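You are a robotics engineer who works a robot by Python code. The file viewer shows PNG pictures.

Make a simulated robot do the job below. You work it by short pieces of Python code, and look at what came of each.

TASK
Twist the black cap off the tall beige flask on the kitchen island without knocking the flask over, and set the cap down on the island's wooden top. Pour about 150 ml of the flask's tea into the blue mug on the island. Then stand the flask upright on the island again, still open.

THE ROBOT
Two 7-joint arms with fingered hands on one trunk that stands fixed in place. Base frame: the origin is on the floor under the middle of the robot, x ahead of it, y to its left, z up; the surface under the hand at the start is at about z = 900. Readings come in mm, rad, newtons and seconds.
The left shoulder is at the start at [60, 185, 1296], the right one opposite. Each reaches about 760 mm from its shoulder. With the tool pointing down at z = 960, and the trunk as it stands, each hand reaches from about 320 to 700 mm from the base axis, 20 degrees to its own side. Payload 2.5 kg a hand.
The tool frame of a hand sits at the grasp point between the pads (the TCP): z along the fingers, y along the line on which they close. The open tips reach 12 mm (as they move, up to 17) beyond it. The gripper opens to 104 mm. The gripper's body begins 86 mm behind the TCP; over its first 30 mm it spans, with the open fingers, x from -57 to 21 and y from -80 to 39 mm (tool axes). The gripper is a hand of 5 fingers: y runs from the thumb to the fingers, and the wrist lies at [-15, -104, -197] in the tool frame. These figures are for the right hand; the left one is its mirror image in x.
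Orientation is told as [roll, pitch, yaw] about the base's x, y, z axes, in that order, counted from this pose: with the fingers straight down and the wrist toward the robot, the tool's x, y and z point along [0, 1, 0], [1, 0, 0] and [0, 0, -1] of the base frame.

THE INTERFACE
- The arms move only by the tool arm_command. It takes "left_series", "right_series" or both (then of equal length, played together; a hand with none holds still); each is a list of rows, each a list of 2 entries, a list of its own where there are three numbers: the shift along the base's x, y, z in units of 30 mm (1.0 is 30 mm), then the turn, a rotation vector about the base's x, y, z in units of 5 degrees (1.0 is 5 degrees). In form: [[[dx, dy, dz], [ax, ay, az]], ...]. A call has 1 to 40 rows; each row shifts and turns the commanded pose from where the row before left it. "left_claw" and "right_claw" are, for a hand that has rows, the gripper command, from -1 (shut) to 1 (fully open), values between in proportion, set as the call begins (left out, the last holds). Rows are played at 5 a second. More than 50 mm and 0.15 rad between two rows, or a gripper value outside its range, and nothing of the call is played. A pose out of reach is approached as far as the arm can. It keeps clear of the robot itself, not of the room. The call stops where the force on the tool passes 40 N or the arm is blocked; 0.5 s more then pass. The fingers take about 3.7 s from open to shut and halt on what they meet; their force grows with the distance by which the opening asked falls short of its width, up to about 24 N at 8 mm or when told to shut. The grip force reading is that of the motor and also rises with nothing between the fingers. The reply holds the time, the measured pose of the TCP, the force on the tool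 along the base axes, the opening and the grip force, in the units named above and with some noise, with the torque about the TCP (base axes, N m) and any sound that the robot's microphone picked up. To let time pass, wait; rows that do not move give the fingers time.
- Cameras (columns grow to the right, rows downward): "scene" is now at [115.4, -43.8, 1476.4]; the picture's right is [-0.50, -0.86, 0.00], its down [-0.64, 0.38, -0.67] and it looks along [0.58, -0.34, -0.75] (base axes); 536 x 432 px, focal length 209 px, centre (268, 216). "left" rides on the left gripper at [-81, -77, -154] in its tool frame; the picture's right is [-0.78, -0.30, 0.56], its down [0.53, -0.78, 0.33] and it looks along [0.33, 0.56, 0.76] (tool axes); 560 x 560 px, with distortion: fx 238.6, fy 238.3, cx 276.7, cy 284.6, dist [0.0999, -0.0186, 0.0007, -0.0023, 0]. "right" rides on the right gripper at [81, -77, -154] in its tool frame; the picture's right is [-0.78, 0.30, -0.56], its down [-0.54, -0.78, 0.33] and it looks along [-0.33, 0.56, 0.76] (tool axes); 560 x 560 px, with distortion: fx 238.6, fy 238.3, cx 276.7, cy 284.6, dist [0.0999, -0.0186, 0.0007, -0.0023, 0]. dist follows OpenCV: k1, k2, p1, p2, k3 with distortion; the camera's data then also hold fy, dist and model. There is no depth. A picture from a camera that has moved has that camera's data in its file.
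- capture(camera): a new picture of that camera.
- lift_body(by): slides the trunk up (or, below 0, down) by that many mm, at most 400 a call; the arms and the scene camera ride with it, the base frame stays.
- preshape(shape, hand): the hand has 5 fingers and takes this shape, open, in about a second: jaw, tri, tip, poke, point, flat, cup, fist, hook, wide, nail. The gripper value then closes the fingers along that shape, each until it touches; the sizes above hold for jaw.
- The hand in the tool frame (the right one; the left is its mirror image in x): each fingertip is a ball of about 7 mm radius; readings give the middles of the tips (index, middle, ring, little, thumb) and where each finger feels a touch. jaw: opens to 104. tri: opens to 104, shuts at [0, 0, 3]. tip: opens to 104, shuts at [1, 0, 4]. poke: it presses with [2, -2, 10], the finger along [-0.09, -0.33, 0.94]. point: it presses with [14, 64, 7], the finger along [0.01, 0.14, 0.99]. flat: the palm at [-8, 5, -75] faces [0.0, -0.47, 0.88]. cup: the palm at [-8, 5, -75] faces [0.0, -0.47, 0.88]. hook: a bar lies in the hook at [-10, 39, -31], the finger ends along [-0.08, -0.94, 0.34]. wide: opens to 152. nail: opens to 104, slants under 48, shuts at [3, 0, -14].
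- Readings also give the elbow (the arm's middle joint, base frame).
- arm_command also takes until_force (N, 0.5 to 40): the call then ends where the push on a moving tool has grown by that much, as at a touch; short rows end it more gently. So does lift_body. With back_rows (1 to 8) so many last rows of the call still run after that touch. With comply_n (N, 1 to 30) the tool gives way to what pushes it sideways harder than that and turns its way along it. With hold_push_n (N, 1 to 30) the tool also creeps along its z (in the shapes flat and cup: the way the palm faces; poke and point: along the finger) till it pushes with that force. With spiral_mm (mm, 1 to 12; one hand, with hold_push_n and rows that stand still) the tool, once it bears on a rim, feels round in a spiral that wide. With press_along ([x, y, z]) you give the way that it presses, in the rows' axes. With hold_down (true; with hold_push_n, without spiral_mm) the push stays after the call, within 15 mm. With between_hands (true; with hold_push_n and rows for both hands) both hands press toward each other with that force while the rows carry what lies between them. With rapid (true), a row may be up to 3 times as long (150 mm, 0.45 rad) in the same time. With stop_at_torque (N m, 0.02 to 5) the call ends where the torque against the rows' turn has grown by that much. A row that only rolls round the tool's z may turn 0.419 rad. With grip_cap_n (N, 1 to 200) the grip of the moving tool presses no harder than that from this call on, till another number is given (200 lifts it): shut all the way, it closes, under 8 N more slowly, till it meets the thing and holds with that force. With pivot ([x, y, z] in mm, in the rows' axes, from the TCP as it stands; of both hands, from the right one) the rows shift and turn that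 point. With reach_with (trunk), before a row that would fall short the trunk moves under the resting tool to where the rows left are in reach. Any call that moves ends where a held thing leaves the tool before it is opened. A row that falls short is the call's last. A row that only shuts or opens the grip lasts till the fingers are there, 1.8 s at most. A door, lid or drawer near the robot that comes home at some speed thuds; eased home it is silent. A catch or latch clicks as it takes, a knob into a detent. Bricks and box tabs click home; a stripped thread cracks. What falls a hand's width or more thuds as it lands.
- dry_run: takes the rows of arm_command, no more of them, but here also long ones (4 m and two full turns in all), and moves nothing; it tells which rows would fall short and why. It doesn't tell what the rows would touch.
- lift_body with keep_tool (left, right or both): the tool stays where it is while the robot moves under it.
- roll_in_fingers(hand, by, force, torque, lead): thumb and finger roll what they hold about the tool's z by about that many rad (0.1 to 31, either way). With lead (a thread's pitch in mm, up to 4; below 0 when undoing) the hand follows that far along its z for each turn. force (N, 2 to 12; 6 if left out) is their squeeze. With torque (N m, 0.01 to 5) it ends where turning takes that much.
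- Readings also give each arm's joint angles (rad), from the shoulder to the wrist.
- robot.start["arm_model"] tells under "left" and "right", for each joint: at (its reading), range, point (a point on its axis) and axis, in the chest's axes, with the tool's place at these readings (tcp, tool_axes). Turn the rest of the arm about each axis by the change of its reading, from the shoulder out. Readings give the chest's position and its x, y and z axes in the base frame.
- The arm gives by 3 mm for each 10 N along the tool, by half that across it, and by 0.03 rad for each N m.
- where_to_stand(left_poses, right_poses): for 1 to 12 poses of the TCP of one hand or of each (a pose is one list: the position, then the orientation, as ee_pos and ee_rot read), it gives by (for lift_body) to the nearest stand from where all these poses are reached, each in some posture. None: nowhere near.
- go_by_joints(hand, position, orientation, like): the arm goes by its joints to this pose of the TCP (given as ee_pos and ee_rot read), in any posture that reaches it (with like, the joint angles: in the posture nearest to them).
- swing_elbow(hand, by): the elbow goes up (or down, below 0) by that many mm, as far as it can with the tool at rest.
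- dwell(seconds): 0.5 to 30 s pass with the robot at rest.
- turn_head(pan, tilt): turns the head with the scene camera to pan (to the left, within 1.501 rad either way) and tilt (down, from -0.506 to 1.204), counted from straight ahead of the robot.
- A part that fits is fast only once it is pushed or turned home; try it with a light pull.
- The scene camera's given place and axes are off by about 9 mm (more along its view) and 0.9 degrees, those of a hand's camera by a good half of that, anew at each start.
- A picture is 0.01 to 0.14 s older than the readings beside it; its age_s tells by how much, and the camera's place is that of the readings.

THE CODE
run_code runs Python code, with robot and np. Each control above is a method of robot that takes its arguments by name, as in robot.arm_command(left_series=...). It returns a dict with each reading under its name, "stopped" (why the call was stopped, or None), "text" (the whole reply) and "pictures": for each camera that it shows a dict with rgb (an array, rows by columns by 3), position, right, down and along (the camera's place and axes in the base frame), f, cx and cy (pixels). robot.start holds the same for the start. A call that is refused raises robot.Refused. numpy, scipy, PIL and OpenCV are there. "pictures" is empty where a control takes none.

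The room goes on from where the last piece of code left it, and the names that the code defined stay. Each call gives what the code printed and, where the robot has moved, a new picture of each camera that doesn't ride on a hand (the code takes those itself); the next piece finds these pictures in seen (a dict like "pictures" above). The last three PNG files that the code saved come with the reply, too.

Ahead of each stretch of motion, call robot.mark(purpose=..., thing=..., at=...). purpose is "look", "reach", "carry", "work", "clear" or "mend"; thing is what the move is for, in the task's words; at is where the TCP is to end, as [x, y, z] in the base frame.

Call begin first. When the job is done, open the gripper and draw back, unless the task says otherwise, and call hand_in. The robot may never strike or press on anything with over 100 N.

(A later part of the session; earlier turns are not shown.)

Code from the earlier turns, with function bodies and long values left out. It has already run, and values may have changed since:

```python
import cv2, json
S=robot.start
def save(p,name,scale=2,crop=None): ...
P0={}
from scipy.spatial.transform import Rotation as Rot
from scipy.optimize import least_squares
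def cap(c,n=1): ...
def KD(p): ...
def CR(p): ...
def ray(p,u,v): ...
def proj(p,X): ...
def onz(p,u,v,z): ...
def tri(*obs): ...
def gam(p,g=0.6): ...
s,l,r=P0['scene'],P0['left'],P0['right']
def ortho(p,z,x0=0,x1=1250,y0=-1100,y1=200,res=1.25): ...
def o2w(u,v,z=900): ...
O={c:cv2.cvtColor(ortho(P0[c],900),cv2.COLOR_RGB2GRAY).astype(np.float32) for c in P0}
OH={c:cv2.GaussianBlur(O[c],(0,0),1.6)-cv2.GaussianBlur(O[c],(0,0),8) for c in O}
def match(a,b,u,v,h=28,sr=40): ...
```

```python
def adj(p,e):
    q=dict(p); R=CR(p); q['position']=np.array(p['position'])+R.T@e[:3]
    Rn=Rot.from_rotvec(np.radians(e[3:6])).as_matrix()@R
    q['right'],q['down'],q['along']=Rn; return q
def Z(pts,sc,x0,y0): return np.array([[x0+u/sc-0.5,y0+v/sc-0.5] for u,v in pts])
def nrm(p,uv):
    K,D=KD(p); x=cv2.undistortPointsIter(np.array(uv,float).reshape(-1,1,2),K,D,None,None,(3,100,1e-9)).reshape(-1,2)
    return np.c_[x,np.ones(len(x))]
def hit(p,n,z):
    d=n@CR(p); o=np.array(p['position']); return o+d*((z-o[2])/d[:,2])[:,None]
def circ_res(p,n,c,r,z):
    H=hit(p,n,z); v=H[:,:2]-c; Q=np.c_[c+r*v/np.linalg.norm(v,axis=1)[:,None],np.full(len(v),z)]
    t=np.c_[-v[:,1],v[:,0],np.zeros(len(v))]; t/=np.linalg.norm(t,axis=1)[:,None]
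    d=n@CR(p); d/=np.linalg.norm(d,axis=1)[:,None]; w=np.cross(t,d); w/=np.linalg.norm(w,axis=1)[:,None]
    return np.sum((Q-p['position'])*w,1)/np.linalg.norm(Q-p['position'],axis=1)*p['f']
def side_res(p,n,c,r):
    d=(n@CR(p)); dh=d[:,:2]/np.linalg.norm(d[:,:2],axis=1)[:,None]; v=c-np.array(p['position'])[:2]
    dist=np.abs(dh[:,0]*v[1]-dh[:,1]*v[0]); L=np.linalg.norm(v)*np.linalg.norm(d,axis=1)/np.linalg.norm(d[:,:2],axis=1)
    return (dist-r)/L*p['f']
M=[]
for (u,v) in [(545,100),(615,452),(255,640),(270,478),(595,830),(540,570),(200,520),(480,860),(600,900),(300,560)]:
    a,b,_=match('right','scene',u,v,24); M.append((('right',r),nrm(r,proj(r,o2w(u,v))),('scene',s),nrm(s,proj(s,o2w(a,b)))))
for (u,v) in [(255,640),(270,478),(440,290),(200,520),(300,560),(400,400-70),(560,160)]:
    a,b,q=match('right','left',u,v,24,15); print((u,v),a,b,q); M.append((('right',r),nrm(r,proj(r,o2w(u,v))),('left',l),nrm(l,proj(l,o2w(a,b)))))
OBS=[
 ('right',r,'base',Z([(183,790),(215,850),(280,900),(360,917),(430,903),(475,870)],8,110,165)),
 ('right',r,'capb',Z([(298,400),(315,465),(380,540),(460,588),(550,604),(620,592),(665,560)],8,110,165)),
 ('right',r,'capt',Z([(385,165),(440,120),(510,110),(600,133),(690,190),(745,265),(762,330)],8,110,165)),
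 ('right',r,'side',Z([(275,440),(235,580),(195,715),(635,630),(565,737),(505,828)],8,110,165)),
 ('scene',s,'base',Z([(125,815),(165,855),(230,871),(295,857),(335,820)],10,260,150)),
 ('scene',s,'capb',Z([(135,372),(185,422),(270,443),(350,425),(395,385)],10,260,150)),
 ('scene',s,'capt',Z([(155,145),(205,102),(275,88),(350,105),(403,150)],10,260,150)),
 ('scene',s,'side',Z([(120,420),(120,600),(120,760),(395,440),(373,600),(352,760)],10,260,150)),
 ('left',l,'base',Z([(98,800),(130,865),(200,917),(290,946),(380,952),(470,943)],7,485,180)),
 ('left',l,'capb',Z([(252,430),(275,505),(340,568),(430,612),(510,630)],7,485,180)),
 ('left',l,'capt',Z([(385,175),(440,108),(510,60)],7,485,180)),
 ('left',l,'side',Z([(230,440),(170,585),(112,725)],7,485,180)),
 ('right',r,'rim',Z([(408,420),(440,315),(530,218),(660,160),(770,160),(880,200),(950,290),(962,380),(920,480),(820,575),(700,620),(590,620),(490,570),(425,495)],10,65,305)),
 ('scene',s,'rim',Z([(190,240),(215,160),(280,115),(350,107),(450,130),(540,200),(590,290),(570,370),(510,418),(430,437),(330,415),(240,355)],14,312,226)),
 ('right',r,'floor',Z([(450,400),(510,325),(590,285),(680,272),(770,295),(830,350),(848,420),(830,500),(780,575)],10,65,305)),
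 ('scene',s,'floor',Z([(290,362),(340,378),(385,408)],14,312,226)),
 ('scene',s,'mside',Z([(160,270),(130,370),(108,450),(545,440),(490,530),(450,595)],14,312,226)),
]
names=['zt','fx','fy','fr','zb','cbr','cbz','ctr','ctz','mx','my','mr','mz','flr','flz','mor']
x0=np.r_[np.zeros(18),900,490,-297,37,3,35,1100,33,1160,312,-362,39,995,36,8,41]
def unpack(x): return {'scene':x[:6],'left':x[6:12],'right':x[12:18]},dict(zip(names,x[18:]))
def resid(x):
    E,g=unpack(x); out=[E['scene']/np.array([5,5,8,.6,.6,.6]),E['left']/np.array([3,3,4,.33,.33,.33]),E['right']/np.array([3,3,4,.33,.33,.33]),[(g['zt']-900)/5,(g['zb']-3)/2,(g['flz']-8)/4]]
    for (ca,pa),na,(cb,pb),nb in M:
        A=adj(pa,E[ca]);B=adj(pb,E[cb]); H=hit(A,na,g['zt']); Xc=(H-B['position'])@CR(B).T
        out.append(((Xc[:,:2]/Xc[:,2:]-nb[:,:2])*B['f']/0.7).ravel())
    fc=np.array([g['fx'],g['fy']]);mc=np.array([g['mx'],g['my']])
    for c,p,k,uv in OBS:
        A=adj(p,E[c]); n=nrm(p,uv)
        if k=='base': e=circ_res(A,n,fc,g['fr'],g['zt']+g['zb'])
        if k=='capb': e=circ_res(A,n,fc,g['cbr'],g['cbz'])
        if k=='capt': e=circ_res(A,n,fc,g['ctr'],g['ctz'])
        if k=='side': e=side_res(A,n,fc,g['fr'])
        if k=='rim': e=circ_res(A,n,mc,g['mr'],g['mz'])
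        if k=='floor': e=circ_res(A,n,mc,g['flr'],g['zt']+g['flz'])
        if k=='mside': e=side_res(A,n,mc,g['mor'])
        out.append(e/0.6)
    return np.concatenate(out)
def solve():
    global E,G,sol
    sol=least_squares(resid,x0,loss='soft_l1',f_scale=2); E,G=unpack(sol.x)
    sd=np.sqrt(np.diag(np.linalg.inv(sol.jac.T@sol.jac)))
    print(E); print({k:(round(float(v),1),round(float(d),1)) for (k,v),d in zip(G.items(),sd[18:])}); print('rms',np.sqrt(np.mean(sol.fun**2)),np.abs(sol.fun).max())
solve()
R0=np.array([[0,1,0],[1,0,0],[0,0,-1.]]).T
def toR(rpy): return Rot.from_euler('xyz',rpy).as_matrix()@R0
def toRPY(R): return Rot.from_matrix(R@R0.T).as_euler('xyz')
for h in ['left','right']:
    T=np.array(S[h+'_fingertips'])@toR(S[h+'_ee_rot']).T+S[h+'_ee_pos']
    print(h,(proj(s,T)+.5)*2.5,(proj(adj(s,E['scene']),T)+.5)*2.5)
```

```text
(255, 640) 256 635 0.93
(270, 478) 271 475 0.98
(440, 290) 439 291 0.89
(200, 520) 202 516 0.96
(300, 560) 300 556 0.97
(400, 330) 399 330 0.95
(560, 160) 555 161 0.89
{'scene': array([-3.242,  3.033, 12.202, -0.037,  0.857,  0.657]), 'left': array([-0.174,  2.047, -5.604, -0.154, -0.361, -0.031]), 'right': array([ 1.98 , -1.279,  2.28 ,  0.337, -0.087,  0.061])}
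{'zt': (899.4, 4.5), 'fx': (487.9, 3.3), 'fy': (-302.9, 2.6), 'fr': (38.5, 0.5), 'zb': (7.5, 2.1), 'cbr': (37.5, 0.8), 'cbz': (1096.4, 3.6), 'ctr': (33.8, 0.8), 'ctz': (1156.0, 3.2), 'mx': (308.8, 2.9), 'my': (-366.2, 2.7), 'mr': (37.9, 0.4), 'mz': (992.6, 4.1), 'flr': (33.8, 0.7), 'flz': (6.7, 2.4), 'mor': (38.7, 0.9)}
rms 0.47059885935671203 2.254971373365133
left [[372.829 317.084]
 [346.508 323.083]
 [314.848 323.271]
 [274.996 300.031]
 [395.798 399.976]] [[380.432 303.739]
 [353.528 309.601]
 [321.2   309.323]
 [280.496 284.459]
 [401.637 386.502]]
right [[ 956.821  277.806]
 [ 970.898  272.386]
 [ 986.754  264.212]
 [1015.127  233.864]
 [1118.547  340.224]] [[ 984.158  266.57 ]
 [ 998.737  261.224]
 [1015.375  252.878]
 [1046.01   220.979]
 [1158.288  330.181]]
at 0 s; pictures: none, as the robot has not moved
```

```python
AM=S['arm_model']
def rodr(a,t):
    K=np.array([[0,-a[2],a[1]],[a[2],0,-a[0]],[-a[1],a[0],0]]); return np.eye(3)+np.sin(t)*K+(1-np.cos(t))*K@K
AMn={h:dict(at=np.array(m['at']),rng=np.array(m['range']),pt=np.array(m['point']),ax=np.array(m['axis'])/np.linalg.norm(m['axis'],axis=1)[:,None],tcp=np.array(m['tcp']),R=np.array(m['tool_axes']).T) for h,m in AM.items()}
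def fk(h,q,cz=1297.):
    m=AMn[h]; R=np.eye(3); t=np.array([-0.8,-0.4,cz]); pts=[];axs=[]
    for i in range(7):
        pts.append(R@m['pt'][i]+t); axs.append(R@m['ax'][i])
        Ri=rodr(m['ax'][i],q[i]-m['at'][i]); t=t+R@(m['pt'][i]-Ri@m['pt'][i]); R=R@Ri
    return R@m['tcp']+t,R@m['R'],np.array(pts),np.array(axs)
def ik(h,p,R,q0,cz=1297.,it=60,mid=0.0):
    m=AMn[h]; q=np.array(q0,float); lo,hi=m['rng'].T
    for k in range(it):
        P,Rc,pts,axs=fk(h,q,cz); e=np.r_[(p-P)/200,Rot.from_matrix(R@Rc.T).as_rotvec()]
        if np.linalg.norm(e)<1e-3 and (mid==0 or k>10): break
        J=np.r_[np.cross(axs,P-pts).T/200,axs.T]
        free=np.ones(7,bool)
        for _ in range(3):
            Jf=J*free; Ji=Jf.T@np.linalg.inv(Jf@Jf.T+1e-3*np.eye(6)); dq=Ji@e
            if mid and k<8:
                u=(q-(lo+hi)/2)/((hi-lo)/2); dq+=(np.eye(7)-Ji@Jf)@(-mid*u**5*free)
            bad=((q<=lo+1e-6)&(dq<0))|((q>=hi-1e-6)&(dq>0))
            if not (bad&free).any(): break
            free&=~bad
        dq*=min(1,0.4/np.abs(dq).max()); q=np.clip(q+dq,lo,hi)
    return q,np.linalg.norm(e)
def marg(h,q): lo,hi=AMn[h]['rng'].T; return np.minimum(q-lo,hi-q).min()
def Rz(d): return Rot.from_euler('z',d,degrees=True).as_matrix()
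def sideL(az):
    z=np.array([np.cos(np.radians(az)),np.sin(np.radians(az)),0]); x=np.array([0,0,-1.]); return np.array([x,np.cross(z,x),z]).T
def sideR(az):
    z=np.array([np.cos(np.radians(az)),np.sin(np.radians(az)),0]); x=np.array([0,0,1.]); return np.array([x,np.cross(z,x),z]).T
F=np.array([488,-303.]); MUG=np.array([309,-366.])
qL0=np.array(S['left_joint angles']); qR0=np.array(S['right_joint angles'])
def track(h,p0,Ra,p1,Rb,q,cz,n=20,mid=0.1):
    rv=Rot.from_matrix(Rb@Ra.T).as_rotvec(); em=0
    for t in np.linspace(0,1,n+1)[1:]:
        q,e=ik(h,p0+(p1-p0)*t,Rot.from_rotvec(rv*t).as_matrix()@Ra,q,cz,mid=mid); em=max(em,e)
    return q,e,em
for cz in [1297,1220,1150]:
  for az in [-50,-60,-70,-80,-90,-100]:
    R=sideL(az); p=np.r_[F,1020]+R[:,2]*15
    p0,Ra,_,_=fk('left',qL0,cz)
    q,e,em=track('left',p0,Ra,p,R,qL0,cz)
    pts=fk('left',q,cz)[2]
    print(cz,az,q,round(e,3),round(em,3),'elbow',pts[3].round(),'wrist',pts[5].round())
for cz in [1297,1220]:
  for sgn in (1,-1):
    p0,Ra,_,_=fk('right',qR0,cz); p=np.r_[F,1135]
    q,e,em=track('right',p0,Ra,p,R0,qR0,cz)
    for yaw in range(0,sgn*200,sgn*10):
        q,e=ik('right',p,Rz(yaw)@R0,q,cz,mid=.1)
        if yaw%20==0: print(cz,yaw,q,round(e,3),fk('right',q,cz)[2][3].round())
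```

```text
1297 -50 [ 1.447 -0.401 -2.336  1.182 -2.862  1.093  0.604] 0.578 0.578 elbow [ 299.   66. 1253.] wrist [ 320. -135. 1088.]
1297 -60 [ 1.491 -0.401 -2.389  1.182 -2.862  0.978  0.629] 0.564 0.564 elbow [ 300.   67. 1263.] wrist [ 332. -126. 1090.]
1297 -70 [ 1.563 -0.401 -2.467  1.207 -2.862  0.846  0.696] 0.587 0.587 elbow [ 303.   68. 1280.] wrist [ 346. -111. 1095.]
1297 -80 [ 0.795 -0.401 -1.571  0.54  -1.52  -0.527 -2.218] 0.026 0.283 elbow [ 231.   61. 1128.] wrist [ 352. -138. 1010.]
1297 -90 [ 0.841 -0.401 -1.571  0.43  -2.035 -0.455 -1.679] 0.026 0.026 elbow [ 239.   61. 1137.] wrist [ 380. -118. 1010.]
1297 -100 [ 0.891 -0.401 -1.571  0.341 -2.526 -0.495 -1.174] 0.063 0.063 elbow [ 246.   61. 1146.] wrist [ 406. -100. 1017.]
1220 -50 [ 1.591 -0.401 -2.25   1.279 -2.862  1.17   0.589] 0.451 0.451 elbow [ 302.   65. 1212.] wrist [ 318. -146. 1060.]
1220 -60 [ 1.658 -0.401 -2.32   1.295 -2.862  1.043  0.655] 0.43 0.43 elbow [ 302.   66. 1227.] wrist [ 329. -134. 1063.]
1220 -70 [ 1.76  -0.401 -2.403  1.336 -2.862  0.889  0.755] 0.447 0.447 elbow [ 301.   67. 1251.] wrist [ 343. -118. 1072.]
1220 -80 [ 0.501 -0.401 -0.738  0.971 -2.862  0.015 -1.782] 0.088 0.275 elbow [ 189.   67. 1014.] wrist [ 368. -123. 1001.]
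1220 -90 [ 0.668 -0.322 -0.958  0.9   -2.385 -0.027 -1.955] 0.0 0.0 elbow [ 224.   84. 1030.] wrist [ 384. -121. 1005.]
1220 -100 [ 1.064 -0.243 -1.65   0.746 -2.045 -0.321 -1.484] 0.0 0.0 elbow [ 283.  100. 1094.] wrist [ 417. -105. 1005.]
1150 -50 [ 1.54  -0.401 -1.865  1.22  -2.862  1.345  0.184] 0.332 0.332 elbow [ 300.   62. 1137.] wrist [ 309. -190. 1068.]
1150 -60 [ 1.794 -0.401 -2.251  1.354 -2.862  1.074  0.662] 0.311 0.311 elbow [ 298.   65. 1191.] wrist [ 327. -143. 1037.]
1150 -70 [ 1.911 -0.401 -2.341  1.393 -2.862  0.904  0.787] 0.319 0.319 elbow [ 293.   66. 1218.] wrist [ 342. -126. 1049.]
1150 -80 [ 2.036 -0.401 -2.404  1.423 -2.862  0.71   0.89 ] 0.365 0.477 elbow [ 283.   67. 1246.] wrist [ 356. -113. 1072.]
1150 -90 [ 0.633 -0.367 -0.781  1.135 -2.745  0.254 -1.742] 0.0 0.0 elbow [217.  74. 959.] wrist [ 384. -121. 1005.]
1150 -100 [ 1.01  -0.173 -1.274  1.014 -2.229  0.008 -1.583] 0.0 0.0 elbow [ 285.  119. 1015.] wrist [ 417. -105. 1005.]
1297 0 [-0.591  2.088  0.438  1.844  1.507 -0.721  0.723] 0.0 [ 153. -416. 1404.]
1297 20 [-0.665  2.015  0.524  1.716  1.883 -0.697  0.017] 0.0 [ 150. -425. 1385.]
1297 40 [-0.832  2.012  0.689  1.529  2.241 -0.838 -0.627] 0.0 [ 163. -424. 1371.]
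1297 60 [-0.999  2.092  0.818  1.297  2.484 -1.074 -1.123] 0.0 [ 190. -412. 1365.]
1297 80 [-1.152  2.225  0.917  1.024  2.601 -1.364 -1.508] 0.0 [ 226. -390. 1358.]
1297 100 [-1.152  2.441  0.646  0.783  2.862 -1.588 -1.931] 0.024 [ 261. -350. 1370.]
1297 120 [-1.152  2.54   0.562  0.73   2.862 -1.722 -2.233] 0.091 [ 275. -329. 1375.]
1297 140 [-1.152  2.566  0.61   0.756  2.72  -1.804 -2.497] 0.149 [ 278. -323. 1377.]
1297 160 [-1.152  2.566  0.729  0.833  2.483 -1.862 -2.731] 0.188 [ 279. -321. 1378.]
1297 180 [-1.152  2.566  0.822  0.927  2.257 -1.899 -2.974] 0.198 [ 279. -320. 1380.]
1297 0 [-0.591  2.088  0.438  1.844  1.507 -0.721  0.723] 0.0 [ 153. -416. 1404.]
1297 -20 [-0.611  2.206  0.441  1.898  1.325 -0.874  1.282] 0.0 [ 170. -398. 1424.]
1297 -40 [-0.701  2.314  0.532  1.872  1.324 -1.099  1.663] 0.0 [ 195. -377. 1431.]
1297 -60 [-0.808  2.42   0.627  1.769  1.419 -1.315  1.942] 0.0 [ 222. -355. 1431.]
1297 -80 [-0.909  2.522  0.695  1.601  1.557 -1.499  2.163] 0.0 [ 248. -332. 1425.]
1297 -100 [-1.066  2.566  0.855  1.384  1.621 -1.729  2.355] 0.0 [ 271. -320. 1399.]
1297 -120 [-1.152  2.566  0.962  1.235  1.69  -1.871  2.573] 0.057 [ 279. -319. 1382.]
1297 -140 [-1.152  2.566  0.935  1.135  1.857 -1.904  2.815] 0.13 [ 279. -319. 1382.]
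1297 -160 [-1.152  2.566  0.876  1.003  2.055 -1.915  3.002] 0.183 [ 279. -320. 1381.]
1297 -180 [-1.152  2.566  0.701  0.809  2.343 -1.907  3.002] 0.295 [ 279. -322. 1378.]
1220 0 [-0.486  2.093  0.573  1.763  1.696 -0.938  0.564] 0.0 [ 141. -414. 1339.]
1220 20 [-0.579  2.029  0.673  1.636  1.959 -0.94  -0.011] 0.0 [ 144. -422. 1321.]
1220 40 [-0.731  2.045  0.8    1.447  2.24  -1.057 -0.559] 0.0 [ 160. -419. 1312.]
1220 60 [-0.898  2.129  0.92   1.207  2.445 -1.273 -1.019] 0.0 [ 189. -406. 1308.]
1220 80 [-1.059  2.269  1.027  0.914  2.545 -1.557 -1.403] 0.0 [ 227. -381. 1302.]
1220 100 [-1.152  2.512  0.86   0.515  2.745 -1.866 -1.837] 0.0 [ 272. -332. 1300.]
1220 120 [-1.152  2.566  0.83   0.506  2.702 -1.982 -2.133] 0.081 [ 279. -320. 1303.]
1220 140 [-1.152  2.566  0.927  0.614  2.511 -2.007 -2.379] 0.161 [ 279. -319. 1305.]
1220 160 [-1.152  2.566  0.986  0.736  2.325 -2.007 -2.643] 0.231 [ 279. -318. 1306.]
1220 180 [-1.152  2.566  1.028  0.847  2.134 -2.007 -2.93 ] 0.269 [ 279. -318. 1306.]
1220 0 [-0.486  2.093  0.573  1.763  1.696 -0.938  0.564] 0.0 [ 141. -414. 1339.]
1220 -20 [-0.479  2.209  0.544  1.817  1.545 -1.041  1.071] 0.0 [ 152. -396. 1362.]
1220 -40 [-0.554  2.325  0.6    1.791  1.509 -1.228  1.466] 0.0 [ 175. -374. 1376.]
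1220 -60 [-0.661  2.434  0.679  1.688  1.555 -1.436  1.768] 0.0 [ 202. -351. 1379.]
1220 -80 [-0.769  2.54   0.737  1.52   1.646 -1.626  2.011] 0.0 [ 230. -327. 1375.]
1220 -100 [-0.976  2.566  0.974  1.297  1.609 -1.912  2.227] 0.0 [ 261. -319. 1343.]
1220 -120 [-1.036  2.566  1.028  1.183  1.683 -2.007  2.479] 0.081 [ 267. -318. 1331.]
1220 -140 [-1.023  2.566  0.96   1.106  1.866 -2.007  2.756] 0.169 [ 266. -319. 1333.]
1220 -160 [-1.025  2.566  0.899  0.997  2.058 -2.007  3.002] 0.225 [ 266. -319. 1331.]
1220 -180 [-1.027  2.566  0.732  0.797  2.311 -2.007  3.002] 0.332 [ 267. -321. 1328.]
at 0 s; pictures: none, as the robot has not moved
```

```python
def planeview(p,o,ex,ey,a0,a1,b0,b1,res=0.25,grid=20):
    A,B=np.meshgrid(np.arange(a0,a1,res),np.arange(b0,b1,res)); P=(o+A[...,None]*ex+B[...,None]*ey).reshape(-1,3)
    Xc=(P-p['position'])@CR(p).T; K,D=KD(p)
    x=Xc[:,0]/Xc[:,2];y=Xc[:,1]/Xc[:,2];r2=x*x+y*y; f=1+D[0]*r2+D[1]*r2*r2
    u=K[0,0]*(x*f+2*D[2]*x*y+D[3]*(r2+2*x*x))+K[0,2]; v=K[1,1]*(y*f+D[2]*(r2+2*y*y)+2*D[3]*x*y)+K[1,2]
    u[(Xc[:,2]<1)|(r2>3.5)]=-10
    im=cv2.remap(gam(p),u.reshape(A.shape).astype(np.float32),v.reshape(A.shape).astype(np.float32),cv2.INTER_CUBIC)
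    if grid:
        ov=im.copy()
        for a in range(int(np.ceil(a0/grid))*grid,int(a1),grid):
            cv2.line(ov,(int((a-a0)/res),0),(int((a-a0)/res),im.shape[0]),(255,255,0),1); cv2.putText(im,str(a),(int((a-a0)/res)+2,12),0,.45,(255,0,0))
        for b in range(int(np.ceil(b0/grid))*grid,int(b1),grid):
            cv2.line(ov,(0,int((b-b0)/res)),(im.shape[1],int((b-b0)/res)),(255,255,0),1); cv2.putText(im,str(b),(0,int((b-b0)/res)-2),0,.45,(255,0,0))
        im=cv2.addWeighted(im,.7,ov,.3,0)
    return im
Rr=toR(S['right_ee_rot']); pr=np.array(S['right_ee_pos'])
a=planeview(adj(s,E['scene']),pr+Rr[:,0]*3,Rr[:,1],Rr[:,2],-110,100,-150,40)
b=planeview(adj(r,E['right']),pr+Rr[:,0]*3,Rr[:,1],Rr[:,2],-110,100,-150,40)
save(np.hstack([a,b]),'h.png',1)
```

```text
at 0 s; pictures: h.png
```

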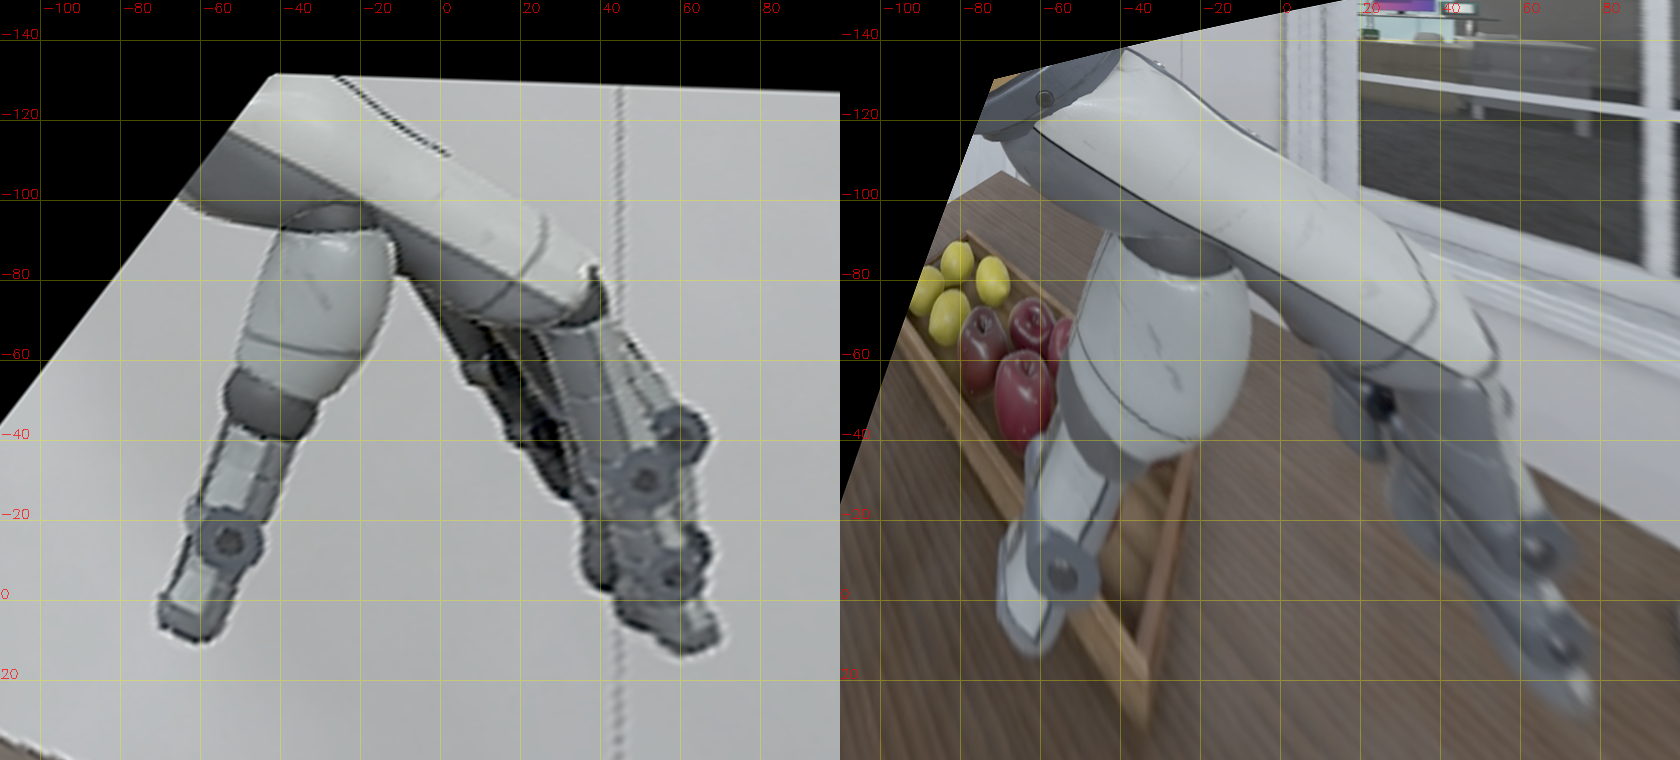

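```python
def U(az): return np.array([np.cos(np.radians(az)),np.sin(np.radians(az)),0])
def pourpose(psi,off,th,lip,hl=125,rl=23,dep=9):
    # psi: pour direction; tilt axis azimuth psi+90; tool z azimuth = axis - off
    d=U(psi); a=U(psi+90); Rt=Rot.from_rotvec(a*np.radians(th)).as_matrix(); Ru=sideL(psi+90-off)
    v=-d*rl-np.array([0,0,hl])+Ru[:,2]*dep
    return lip+Rt@v,Rt@Ru
for cz in [1260,1220]:
 for gaz in [-88]:
  R=sideL(gaz); p=np.r_[F,1020]+R[:,2]*9
  p0,Ra,_,_=fk('left',qL0,cz); qg,e,em=track('left',p0,Ra,p,R,qL0,cz); print('grasp',cz,gaz,qg,round(em,3))
  for psi in [-130,-145,-160,-175]:
   for off in [20,30]:
    q=qg;pp,RR=p,R;out=[]
    for th in [40,60,75,90]:
        lip=np.r_[MUG,max(1010,915+240*np.cos(np.radians(th))+15)]-U(psi)*12
        p1,R1=pourpose(psi,off,th,lip); q,e,em=track('left',pp,RR,p1,R1,q,cz,n=8); pp,RR=p1,R1
        pts=fk('left',q,cz)[2]; out.append((th,round(float(em),3),round(float(marg('left',q)),2),pts[5].round().tolist()))
    print(psi,off,out,q)
```

```text
grasp 1260 -88 [ 0.708 -0.311 -1.144  0.749 -2.184 -0.223 -1.988] 0.001
-130 20 [(40, 0.126, 0.0, [220.0, -132.0, 981.0]), (60, 0.165, 0.0, [250.0, -130.0, 943.0]), (75, 0.247, 0.0, [283.0, -87.0, 943.0]), (90, 0.366, 0.0, [318.0, -62.0, 996.0])] [ 0.377 -0.063 -1.004  1.314 -2.862 -0.289 -3.002]
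-130 30 [(40, 0.094, 0.0, [232.0, -117.0, 1007.0]), (60, 0.203, 0.0, [262.0, -124.0, 978.0]), (75, 0.239, 0.0, [289.0, -74.0, 983.0]), (90, 0.351, 0.0, [317.0, -58.0, 1038.0])] [ 0.382 -0.044 -0.973  1.485 -2.862  0.06  -3.002]
-145 20 [(40, 0.0, 0.0, [264.0, -138.0, 1000.0]), (60, 0.0, 0.0, [292.0, -118.0, 971.0]), (75, 0.014, 0.0, [308.0, -107.0, 962.0]), (90, 0.118, 0.0, [338.0, -92.0, 999.0])] [ 0.51  -0.161 -1.076  1.109 -2.862 -0.362 -3.002]
-145 30 [(40, 0.0, 0.05, [286.0, -119.0, 1024.0]), (60, 0.0, 0.06, [306.0, -106.0, 1003.0]), (75, 0.006, 0.0, [313.0, -100.0, 999.0]), (90, 0.107, 0.0, [335.0, -90.0, 1038.0])] [ 0.514 -0.131 -1.052  1.287 -2.862 -0.027 -3.002]
-160 20 [(40, 0.0, 0.14, [324.0, -134.0, 1000.0]), (60, 0.0, 0.07, [356.0, -122.0, 971.0]), (75, 0.0, 0.0, [372.0, -117.0, 963.0]), (90, 0.0, 0.02, [379.0, -114.0, 999.0])] [ 0.901 -0.27  -1.604  0.728 -2.303 -0.666 -2.98 ]
-160 30 [(40, 0.0, 0.2, [350.0, -122.0, 1024.0]), (60, 0.0, 0.16, [373.0, -114.0, 1003.0]), (75, 0.0, 0.15, [380.0, -111.0, 1000.0]), (90, 0.0, 0.07, [378.0, -112.0, 1037.0])] [ 0.88  -0.189 -1.43   0.953 -2.491 -0.307 -2.933]
-175 20 [(40, 0.042, 0.0, [377.0, -141.0, 1007.0]), (60, 0.166, 0.0, [394.0, -119.0, 991.0]), (75, 0.212, 0.0, [402.0, -112.0, 990.0]), (90, 0.205, 0.0, [416.0, -117.0, 1016.0])] [ 0.949 -0.401 -1.482  0.425 -2.844 -0.746 -2.46 ]
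-175 30 [(40, 0.049, 0.0, [403.0, -135.0, 1030.0]), (60, 0.131, 0.0, [410.0, -124.0, 1021.0]), (75, 0.153, 0.0, [413.0, -122.0, 1021.0]), (90, 0.145, 0.0, [422.0, -128.0, 1048.0])] [ 1.046 -0.401 -1.586  0.485 -2.862 -0.635 -2.321]
grasp 1220 -88 [ 0.585 -0.344 -0.848  0.956 -2.438  0.02  -2.045] 0.001
-130 20 [(40, 0.18, 0.0, [223.0, -120.0, 975.0]), (60, 0.21, 0.0, [257.0, -130.0, 941.0]), (75, 0.27, 0.0, [289.0, -81.0, 945.0]), (90, 0.369, 0.0, [320.0, -59.0, 1001.0])] [ 0.397 -0.047 -0.973  1.479 -2.862 -0.111 -3.002]
-130 30 [(40, 0.146, 0.0, [238.0, -107.0, 999.0]), (60, 0.226, 0.0, [271.0, -114.0, 984.0]), (75, 0.366, 0.0, [294.0, -70.0, 984.0]), (90, 0.351, 0.0, [318.0, -57.0, 1041.0])] [ 0.412 -0.053 -0.941  1.611 -2.862  0.22  -3.002]
-145 20 [(40, 0.057, 0.0, [272.0, -127.0, 993.0]), (60, 0.042, 0.0, [292.0, -118.0, 971.0]), (75, 0.033, 0.0, [312.0, -105.0, 961.0]), (90, 0.12, 0.0, [339.0, -91.0, 1000.0])] [ 0.521 -0.14  -1.04   1.275 -2.862 -0.2   -3.002]
-145 30 [(40, 0.003, 0.0, [286.0, -119.0, 1023.0]), (60, 0.0, 0.02, [306.0, -106.0, 1003.0]), (75, 0.02, 0.0, [316.0, -99.0, 999.0]), (90, 0.105, 0.0, [335.0, -90.0, 1039.0])] [ 0.533 -0.134 -1.012  1.415 -2.862  0.12  -3.002]
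-160 20 [(40, 0.0, 0.11, [324.0, -134.0, 1000.0]), (60, 0.0, 0.16, [356.0, -122.0, 971.0]), (75, 0.0, 0.15, [372.0, -117.0, 963.0]), (90, 0.0, 0.02, [379.0, -114.0, 999.0])] [ 0.877 -0.2   -1.411  0.944 -2.445 -0.47  -2.986]
-160 30 [(40, 0.0, 0.19, [350.0, -122.0, 1024.0]), (60, 0.0, 0.22, [373.0, -114.0, 1003.0]), (75, 0.0, 0.22, [380.0, -111.0, 1000.0]), (90, 0.0, 0.13, [378.0, -112.0, 1037.0])] [ 0.885 -0.158 -1.321  1.103 -2.594 -0.152 -2.876]
-175 20 [(40, 0.0, 0.03, [384.0, -146.0, 1000.0]), (60, 0.109, 0.0, [406.0, -127.0, 980.0]), (75, 0.146, 0.0, [413.0, -120.0, 978.0]), (90, 0.145, 0.0, [423.0, -129.0, 1012.0])] [ 1.018 -0.401 -1.457  0.496 -2.862 -0.731 -2.395]
-175 30 [(40, 0.0, 0.0, [412.0, -141.0, 1024.0]), (60, 0.071, 0.0, [422.0, -131.0, 1012.0]), (75, 0.093, 0.0, [424.0, -128.0, 1011.0]), (90, 0.086, 0.0, [433.0, -134.0, 1041.0])] [ 1.128 -0.401 -1.585  0.516 -2.862 -0.622 -2.24 ]
at 0 s; pictures: none, as the robot has not moved
```

```python
def P6(p,R): return [float(v) for v in np.r_[p,toRPY(R)]]
RG=sideL(-95); pG=np.r_[F,1012]+RG[:,2]*9
Lp=[P6(pG,RG),P6(pG-RG[:,2]*80,RG),P6(pG+[0,0,40],RG)]
for th in [30,50,65,80,92]:
    lip=np.r_[MUG,max(1010,915+240*np.cos(np.radians(th))+15)]-U(-160)*12
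    Lp.append(P6(*pourpose(-160,30,th,lip,hl=130)))
Rp=[P6(np.r_[F,1143],Rz(y)@R0) for y in [-80,-40,0,40,80]]
for a in (dict(left_poses=Lp),dict(right_poses=Rp),dict(left_poses=Lp,right_poses=Rp)):
    try: print(robot.where_to_stand(**a)['text'])
    except Exception as ex: print('ERR',ex)
def rows_from(p0,Ra,poses):
    rows=[]
    for p,R in poses:
        rows.append([((p-p0)/30).tolist(),(np.degrees(Rot.from_matrix(R@Ra.T).as_rotvec())/5).tolist()]); p0,Ra=p,R
    return rows
CMD={h:(np.array(S[h+'_ee_pos']),toR(S[h+'_ee_rot'])) for h in('left','right')}
print(robot.dry_run(left_series=rows_from(*CMD['left'],[(pG-RG[:,2]*80,RG),(pG,RG)]+[(np.array(x[:3]),toR(x[3:])) for x in Lp[2:]]))['text'])
print(robot.dry_run(right_series=rows_from(*CMD['right'],[(np.r_[F,1210],Rz(-85)@R0)]+[(np.r_[F,1143],Rz(y)@R0) for y in [-85,-40,0,40,70,80,90,100]]))['text'])
```

```text
by: -300.0
by: 0.0
by: None
left hand would fall short: row 2, 5, 6, 7 (row 2: the arm would meet the robot's body; short by 33.0 mm and 0.0 rad; another posture of the arm reaches the last pose; with reach_with the robot looks for a place from which the rows are in reach)
left fingertips at the last pose, as now bent (base frame): [[449.0, -357.0, 1082.0], [465.0, -352.0, 1083.0], [480.0, -344.0, 1086.0], [488.0, -322.0, 1093.0], [437.0, -298.0, 981.0]]
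every row is in reach
right fingertips at the last pose, as now bent (base frame): [[473.0, -247.0, 1140.0], [489.0, -243.0, 1139.0], [506.0, -240.0, 1143.0], [521.0, -239.0, 1162.0], [499.0, -361.0, 1141.0]]
at 0 s; pictures: scene
```

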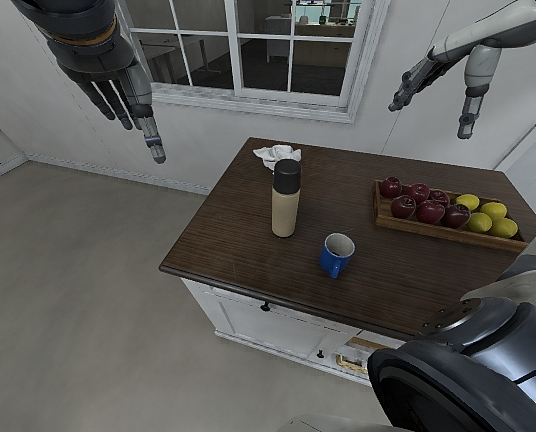

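```python
import time
t0=time.time()
def wts(**a):
    return robot.where_to_stand(**a).get('by')
for az in [-70,-80,-88,-95,-105]:
    R=sideL(az); print(az,[wts(left_poses=[P6(np.r_[F,z]+R[:,2]*9,R)]) for z in (1012,1050)],round(time.time()-t0))
for psi in [-130,-145,-160]:
    print(psi,[wts(left_poses=[P6(*pourpose(psi,30,th,np.r_[MUG,max(1010,930+240*np.cos(np.radians(th)))]-U(psi)*12,hl=130))]) for th in (45,65,85)],round(time.time()-t0))
```

```text
-70 [-200.0, -200.0] 0
-80 [-300.0, -200.0] 0
-88 [-300.0, -200.0] 1
-95 [-300.0, -200.0] 1
-105 [-300.0, -200.0] 1
-130 [-400.0, -400.0, -100.0] 2
-145 [-300.0, -200.0, -100.0] 2
-160 [-300.0, -300.0, -300.0] 2
at 0 s; pictures: scene
```

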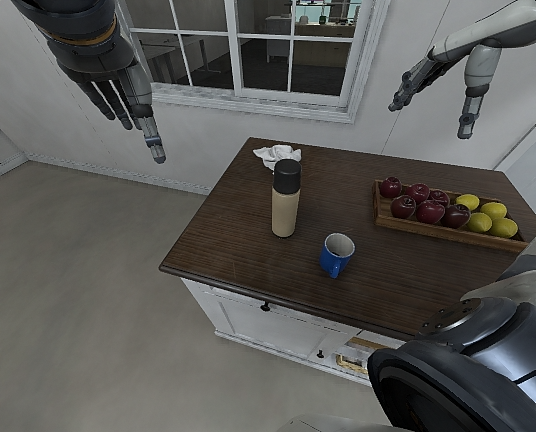

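```python
def dry(h,poses,dz=0,start=None):
    st=start or CMD[h]
    t=robot.dry_run(**{h+'_series':rows_from(*st,[(p+np.array([0,0,dz]),R) for p,R in poses])})['text']
    return t.split('\n')[0][:170]
def pitchL(az,al): R=sideL(az); return Rot.from_rotvec(R[:,1]*np.radians(al)).as_matrix()@R
print(pitchL(-90,15))
for dz in [120,160,200,240,280]:
    for al in (0,15):
      for az in (-75,-85,-95):
        R=pitchL(az,al); p=np.r_[F,1015]+R[:,2]*9
        print(dz,al,az,dry('left',[(p-U(az)*80,R),(p,R)],dz))
    ys=[-80,-80,-60,-40,0,40,60,70,80,90]
    print(dz,'R',dry('right',[(np.r_[F,1200 if i==0 else 1143],Rz(y)@R0) for i,y in enumerate(ys)],dz))
```

```text
[[-0.     1.     0.   ]
 [ 0.259  0.    -0.966]
 [-0.966  0.    -0.259]]
120 0 -75 left hand would fall short: row 1, 2 (row 1: joint 5 at its end (1 is at the shoulder); short by 79.0 mm and 0.471 rad; another posture of the arm reaches the last pose; 
120 0 -85 left hand would fall short: row 2 (row 2: the arm would meet the robot's body; short by 77.0 mm and 0.0 rad; another posture of the arm reaches the last pose; with reach_
120 0 -95 every row is in reach
120 15 -75 left hand would fall short: row 1, 2 (row 1: joint 5 at its end (1 is at the shoulder); short by 46.0 mm and 0.227 rad; another posture of the arm reaches the last pose; 
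120 15 -85 left hand would fall short: row 1, 2 (row 1: joint 5 at its end (1 is at the shoulder); short by 31.0 mm and 0.157 rad; another posture of the arm reaches the last pose; 
120 15 -95 every row is in reach
120 R every row is in reach
160 0 -75 left hand would fall short: row 1, 2 (row 1: joint 5 at its end (1 is at the shoulder); short by 64.0 mm and 0.436 rad; another posture of the arm reaches the last pose; 
160 0 -85 left hand would fall short: row 1, 2 (row 1: the arm would meet the robot's body; short by 8.0 mm and 0.052 rad; another posture of the arm reaches the last pose; with re
160 0 -95 every row is in reach
160 15 -75 left hand would fall short: row 1, 2 (row 1: joint 5 at its end (1 is at the shoulder); short by 32.0 mm and 0.175 rad; another posture of the arm reaches the last pose; 
160 15 -85 left hand would fall short: row 1, 2 (row 1: joint 5 at its end (1 is at the shoulder); short by 17.0 mm and 0.087 rad; another posture of the arm reaches the last pose; 
160 15 -95 every row is in reach
160 R right hand would fall short: row 1, 10 (row 1: joint 2, 6 at its end (1 is at the shoulder); short by 8.0 mm and 0.052 rad; the last pose is in reach with the trunk moved
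200 0 -75 left hand would fall short: row 1, 2 (row 1: joint 5 at its end (1 is at the shoulder); short by 50.0 mm and 0.367 rad; another posture of the arm reaches the last pose; 
200 0 -85 left hand would fall short: row 1, 2 (row 1: the arm would meet the robot's body; short by 16.0 mm and 0.105 rad; another posture of the arm reaches the last pose; with r
200 0 -95 every row is in reach
200 15 -75 left hand would fall short: row 1, 2 (row 1: joint 5 at its end (1 is at the shoulder); short by 14.0 mm and 0.087 rad; another posture of the arm reaches the last pose; 
200 15 -85 left hand would fall short: row 1, 2 (row 1: joint 5 at its end (1 is at the shoulder); short by 5.0 mm and 0.035 rad; another posture of the arm reaches the last pose; w
200 15 -95 every row is in reach
200 R right hand would fall short: row 1, 2, 9, 10 (row 1: joint 2, 6 at its end (1 is at the shoulder); short by 23.0 mm and 0.122 rad; the last pose is in reach with the trun
240 0 -75 left hand would fall short: row 1, 2 (row 1: joint 5 at its end (1 is at the shoulder); short by 38.0 mm and 0.279 rad; another posture of the arm reaches the last pose; 
240 0 -85 left hand would fall short: row 1, 2 (row 1: the arm would meet the robot's body; short by 16.0 mm and 0.122 rad; another posture of the arm reaches the last pose; with r
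240 0 -95 every row is in reach
240 15 -75 every row is in reach
240 15 -85 every row is in reach
240 15 -95 every row is in reach
240 R right hand would fall short: row 1, 2, 3, 8, 9, 10 (row 1: joint 2, 6 at its end (1 is at the shoulder); short by 39.0 mm and 0.209 rad; the last pose is in reach with th
280 0 -75 left hand would fall short: row 1, 2 (row 1: joint 5 at its end (1 is at the shoulder); short by 28.0 mm and 0.209 rad; another posture of the arm reaches the last pose; 
280 0 -85 left hand would fall short: row 1, 2 (row 1: joint 5 at its end (1 is at the shoulder); short by 11.0 mm and 0.087 rad; another posture of the arm reaches the last pose; 
280 0 -95 every row is in reach
280 15 -75 every row is in reach
280 15 -85 every row is in reach
280 15 -95 every row is in reach
280 R right hand would fall short: row 1, 2, 3, 7, 8, 9, 10 (row 1: joint 2, 6 at its end (1 is at the shoulder); short by 57.0 mm and 0.279 rad; the last pose is in reach with
at 0 s; pictures: scene
```

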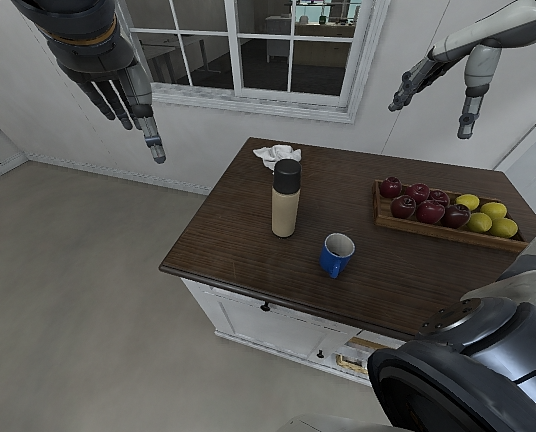

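```python
def lipz(th): return max(1012,930+240*np.cos(np.radians(th))+25*np.sin(np.radians(th)))
ths=[15,30,45,55,65,72,80,86,92]
for dz in [90,120,150,200]:
  for az in (-95,-100):
    R=sideL(az); p=np.r_[F,1015]+R[:,2]*9
    pre=[(p-U(az)*80,R),(p,R),(p+[0,0,35],R)]
    print(dz,az,dry('left',pre,dz))
    if az==-100:
      for psi in (-145,-152,-160,-166):
        for off in (25,35):
          ps=[pourpose(psi,off,th,np.r_[MUG,lipz(th)]-U(psi)*(12+max(0,65-th)*2.0),hl=128) for th in ths]
          print('   ',psi,off,dry('left',pre+ps,dz)[:140].replace('left hand would fall short',''))
```

```text
90 -95 every row is in reach
90 -100 every row is in reach
    -145 25 : row 8, 9, 10, 11, 12 (row 8: joint 2, 7 at its end (1 is at the shoulder); short by 17.0 mm and 0.157 rad; the l
    -145 35 : row 8, 9, 10, 11, 12 (row 8: joint 2, 7 at its end (1 is at the shoulder); short by 8.0 mm and 0.07 rad; another
    -152 25 : row 8, 9, 10, 11, 12 (row 8: joint 2, 7 at its end (1 is at the shoulder); short by 3.0 mm and 0.017 rad; anothe
    -152 35 every row is in reach
    -160 25 every row is in reach
    -160 35 every row is in reach
    -166 25 every row is in reach
    -166 35 every row is in reach
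120 -95 every row is in reach
120 -100 every row is in reach
    -145 25 : row 8, 9, 10, 11, 12 (row 8: joint 2, 7 at its end (1 is at the shoulder); short by 16.0 mm and 0.157 rad; anoth
    -145 35 : row 8, 9, 10, 11, 12 (row 8: the arm would meet the robot's body; short by 7.0 mm and 0.07 rad; another posture 
    -152 25 : row 9, 10, 11, 12 (row 9: joint 2, 7 at its end (1 is at the shoulder); short by 11.0 mm and 0.122 rad; another 
    -152 35 every row is in reach
    -160 25 every row is in reach
    -160 35 every row is in reach
    -166 25 every row is in reach
    -166 35 every row is in reach
150 -95 every row is in reach
150 -100 every row is in reach
    -145 25 : row 8, 9, 10, 11, 12 (row 8: the arm would meet the robot's body; short by 15.0 mm and 0.157 rad; another postur
    -145 35 : row 8, 9, 10, 11, 12 (row 8: the arm would meet the robot's body; short by 7.0 mm and 0.07 rad; another posture 
    -152 25 : row 9, 10, 11, 12 (row 9: joint 2, 7 at its end (1 is at the shoulder); short by 11.0 mm and 0.122 rad; another 
    -152 35 every row is in reach
    -160 25 every row is in reach
    -160 35 every row is in reach
    -166 25 every row is in reach
    -166 35 every row is in reach
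200 -95 every row is in reach
200 -100 every row is in reach
    -145 25 : row 4, 5, 6, 7, 8, 9, 10, 11, 12 (row 4: the arm would meet the robot's body; short by 29.0 mm and 0.244 rad; an
    -145 35 : row 4, 5, 6, 7, 8, 9, 10, 11, 12 (row 4: the arm would meet the robot's body; short by 11.0 mm and 0.07 rad; ano
    -152 25 : row 4, 5, 6, 7, 8, 9, 10, 11, 12 (row 4: the arm would meet the robot's body; short by 14.0 mm and 0.14 rad; ano
    -152 35 every row is in reach
    -160 25 every row is in reach
    -160 35 every row is in reach
    -166 25 every row is in reach
    -166 35 every row is in reach
at 0 s; pictures: scene
```

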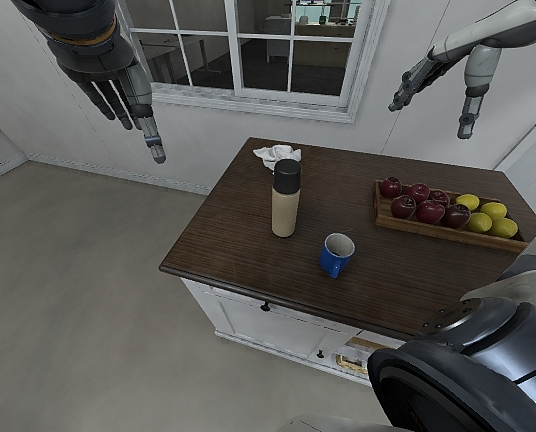

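```python
LAST={}; LOG=[]
def upd(r,show=('left','right')):
    global LAST
    LAST=r; LOG.append({k:v for k,v in r.items() if k!='pictures'})
    if show:
        print('t',r.get('t'),'stopped',r.get('stopped'),'chest',r.get('chest position'))
        for k,v in r.items():
            if any(k.startswith(h) for h in show) and not k.endswith('shape'): print('  ',k,v)
            elif k not in('pictures','text','t','stopped','chest position','chest axes','head pan, tilt','trunk travel left (down, up)') and not k.startswith(('left','right')): print('  ',k,v)
    return r
def pose(h,r=None): r=r or LAST; return np.array(r[h+'_ee_pos']),toR(r[h+'_ee_rot'])
def ease(t): return t*t*(3-2*t)
def seg(a,b,n,fp=ease,fr=ease):
    rv=Rot.from_matrix(b[1]@a[1].T).as_rotvec()
    return [(a[0]+(b[0]-a[0])*fp(t),Rot.from_rotvec(rv*fr(t)).as_matrix()@a[1]) for t in np.linspace(0,1,n+1)[1:]]
def play(left=None,right=None,test=False,show=None,**kw):
    a={}
    for h,ps in(('left',left),('right',right)):
        if ps is not None: a[h+'_series']=rows_from(*CMD[h],ps)
    if test: return robot.dry_run(**a)['text']
    r=robot.arm_command(**a,**kw)
    hs=[h for h,ps in(('left',left),('right',right)) if ps is not None]
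    upd(r,hs if show is None else show)
    for h,ps in(('left',left),('right',right)):
        if ps is not None:
            CMD[h]=ps[-1] if not r['stopped'] else pose(h)
            p,R=pose(h); print(h,'err',(p-ps[-1][0]).round(1),np.degrees(Rot.from_matrix(R@ps[-1][1].T).as_rotvec()).round(2))
    return r
def camA(c,n=6): return adj(cap(c,n),E[c])
RG=sideL(-100); pre=np.r_[F,1014]-RG[:,2]*70
robot.mark(purpose='reach',thing='the tall beige flask and its black cap',at=pre.tolist())
upd(robot.lift_body(by=-110),show=())
print(LAST['stopped'],LAST['chest position'],pose('left')[0],pose('right')[0])
for h in CMD: CMD[h]=(pose(h)[0],R0)
Lw=seg(CMD['left'],(pre,RG),20); Rw=seg(CMD['right'],(np.r_[F,1192],Rz(-78)@R0),20)
t=play(Lw,Rw,test=True); print(t)
if 'fall short' not in t:
    play(Lw,Rw)
    P1={c:cap(c,8) for c in('scene','left','right')}; S1=LAST
    save(gam(P1['left']),'l.png',2); save(gam(P1['right']),'r.png',2)
```

```text
None [0.4, -0.7, 1187.7] [ 472.4  -39.  1204.8] [ 301.2 -437.7 1212.1]
every row is in reach
left fingertips at the last pose, as now bent (base frame): [[555.0, -247.0, 1019.0], [556.0, -248.0, 1002.0], [558.0, -244.0, 985.0], [558.0, -225.0, 970.0], [440.0, -225.0, 1013.0]]
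right fingertips at the last pose, as now bent (base frame): [[506.0, -358.0, 1188.0], [490.0, -362.0, 1187.0], [473.0, -366.0, 1191.0], [458.0, -367.0, 1210.0], [476.0, -245.0, 1189.0]]
t 6.3 stopped None chest [-0.1, 0.1, 1185.0]
   left_ee_pos [501.1, -233.4, 1012.4]
   left_ee_rot [-1.57, 0.001, -0.172]
   left_force [-1.3, 0.8, 0.1]
   left_torque [0.01, 0.01, 0.01]
   left_gripper_width 103.6
   left_grasp_force 0.1
   left_fingertips [[-6.3, 57.9, 3.5], [10.8, 59.1, 4.1], [28.7, 59.6, 0.1], [42.8, 57.0, -19.3], [0.1, -59.6, 1.6]]
   left_joint angles [1.065, 0.11, -1.508, 1.168, -2.098, -0.188, -1.515]
   left_elbow [299.5, 193.6, 1055.9]
   right_ee_pos [488.4, -304.1, 1191.3]
   right_ee_rot [-0.001, 0.001, -1.358]
   right_force [0.5, 0.5, 0.3]
   right_torque [0.02, -0.01, -0.01]
   right_gripper_width 103.5
   right_grasp_force 0.0
   right_fingertips [[6.8, 57.7, 3.6], [-11.1, 59.5, 3.8], [-27.1, 59.4, 0.9], [-42.8, 57.0, -18.2], [0.5, -58.4, 2.1]]
   right_joint angles [-0.703, 2.559, 0.892, 1.325, 1.634, -1.819, 1.775]
   right_elbow [219.0, -320.9, 1355.5]
   left joints allow a turn about the tool's z of [0.698, -1.571]
   right joints allow a turn about the tool's z of [0.175, -2.793]
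left err [ 0.9  0.7 -1.6] [0.05 0.05 0.15]
right err [ 0.4 -1.1 -0.7] [0.04 0.07 0.19]
at 6 s; pictures: scene, l.png, r.png
```

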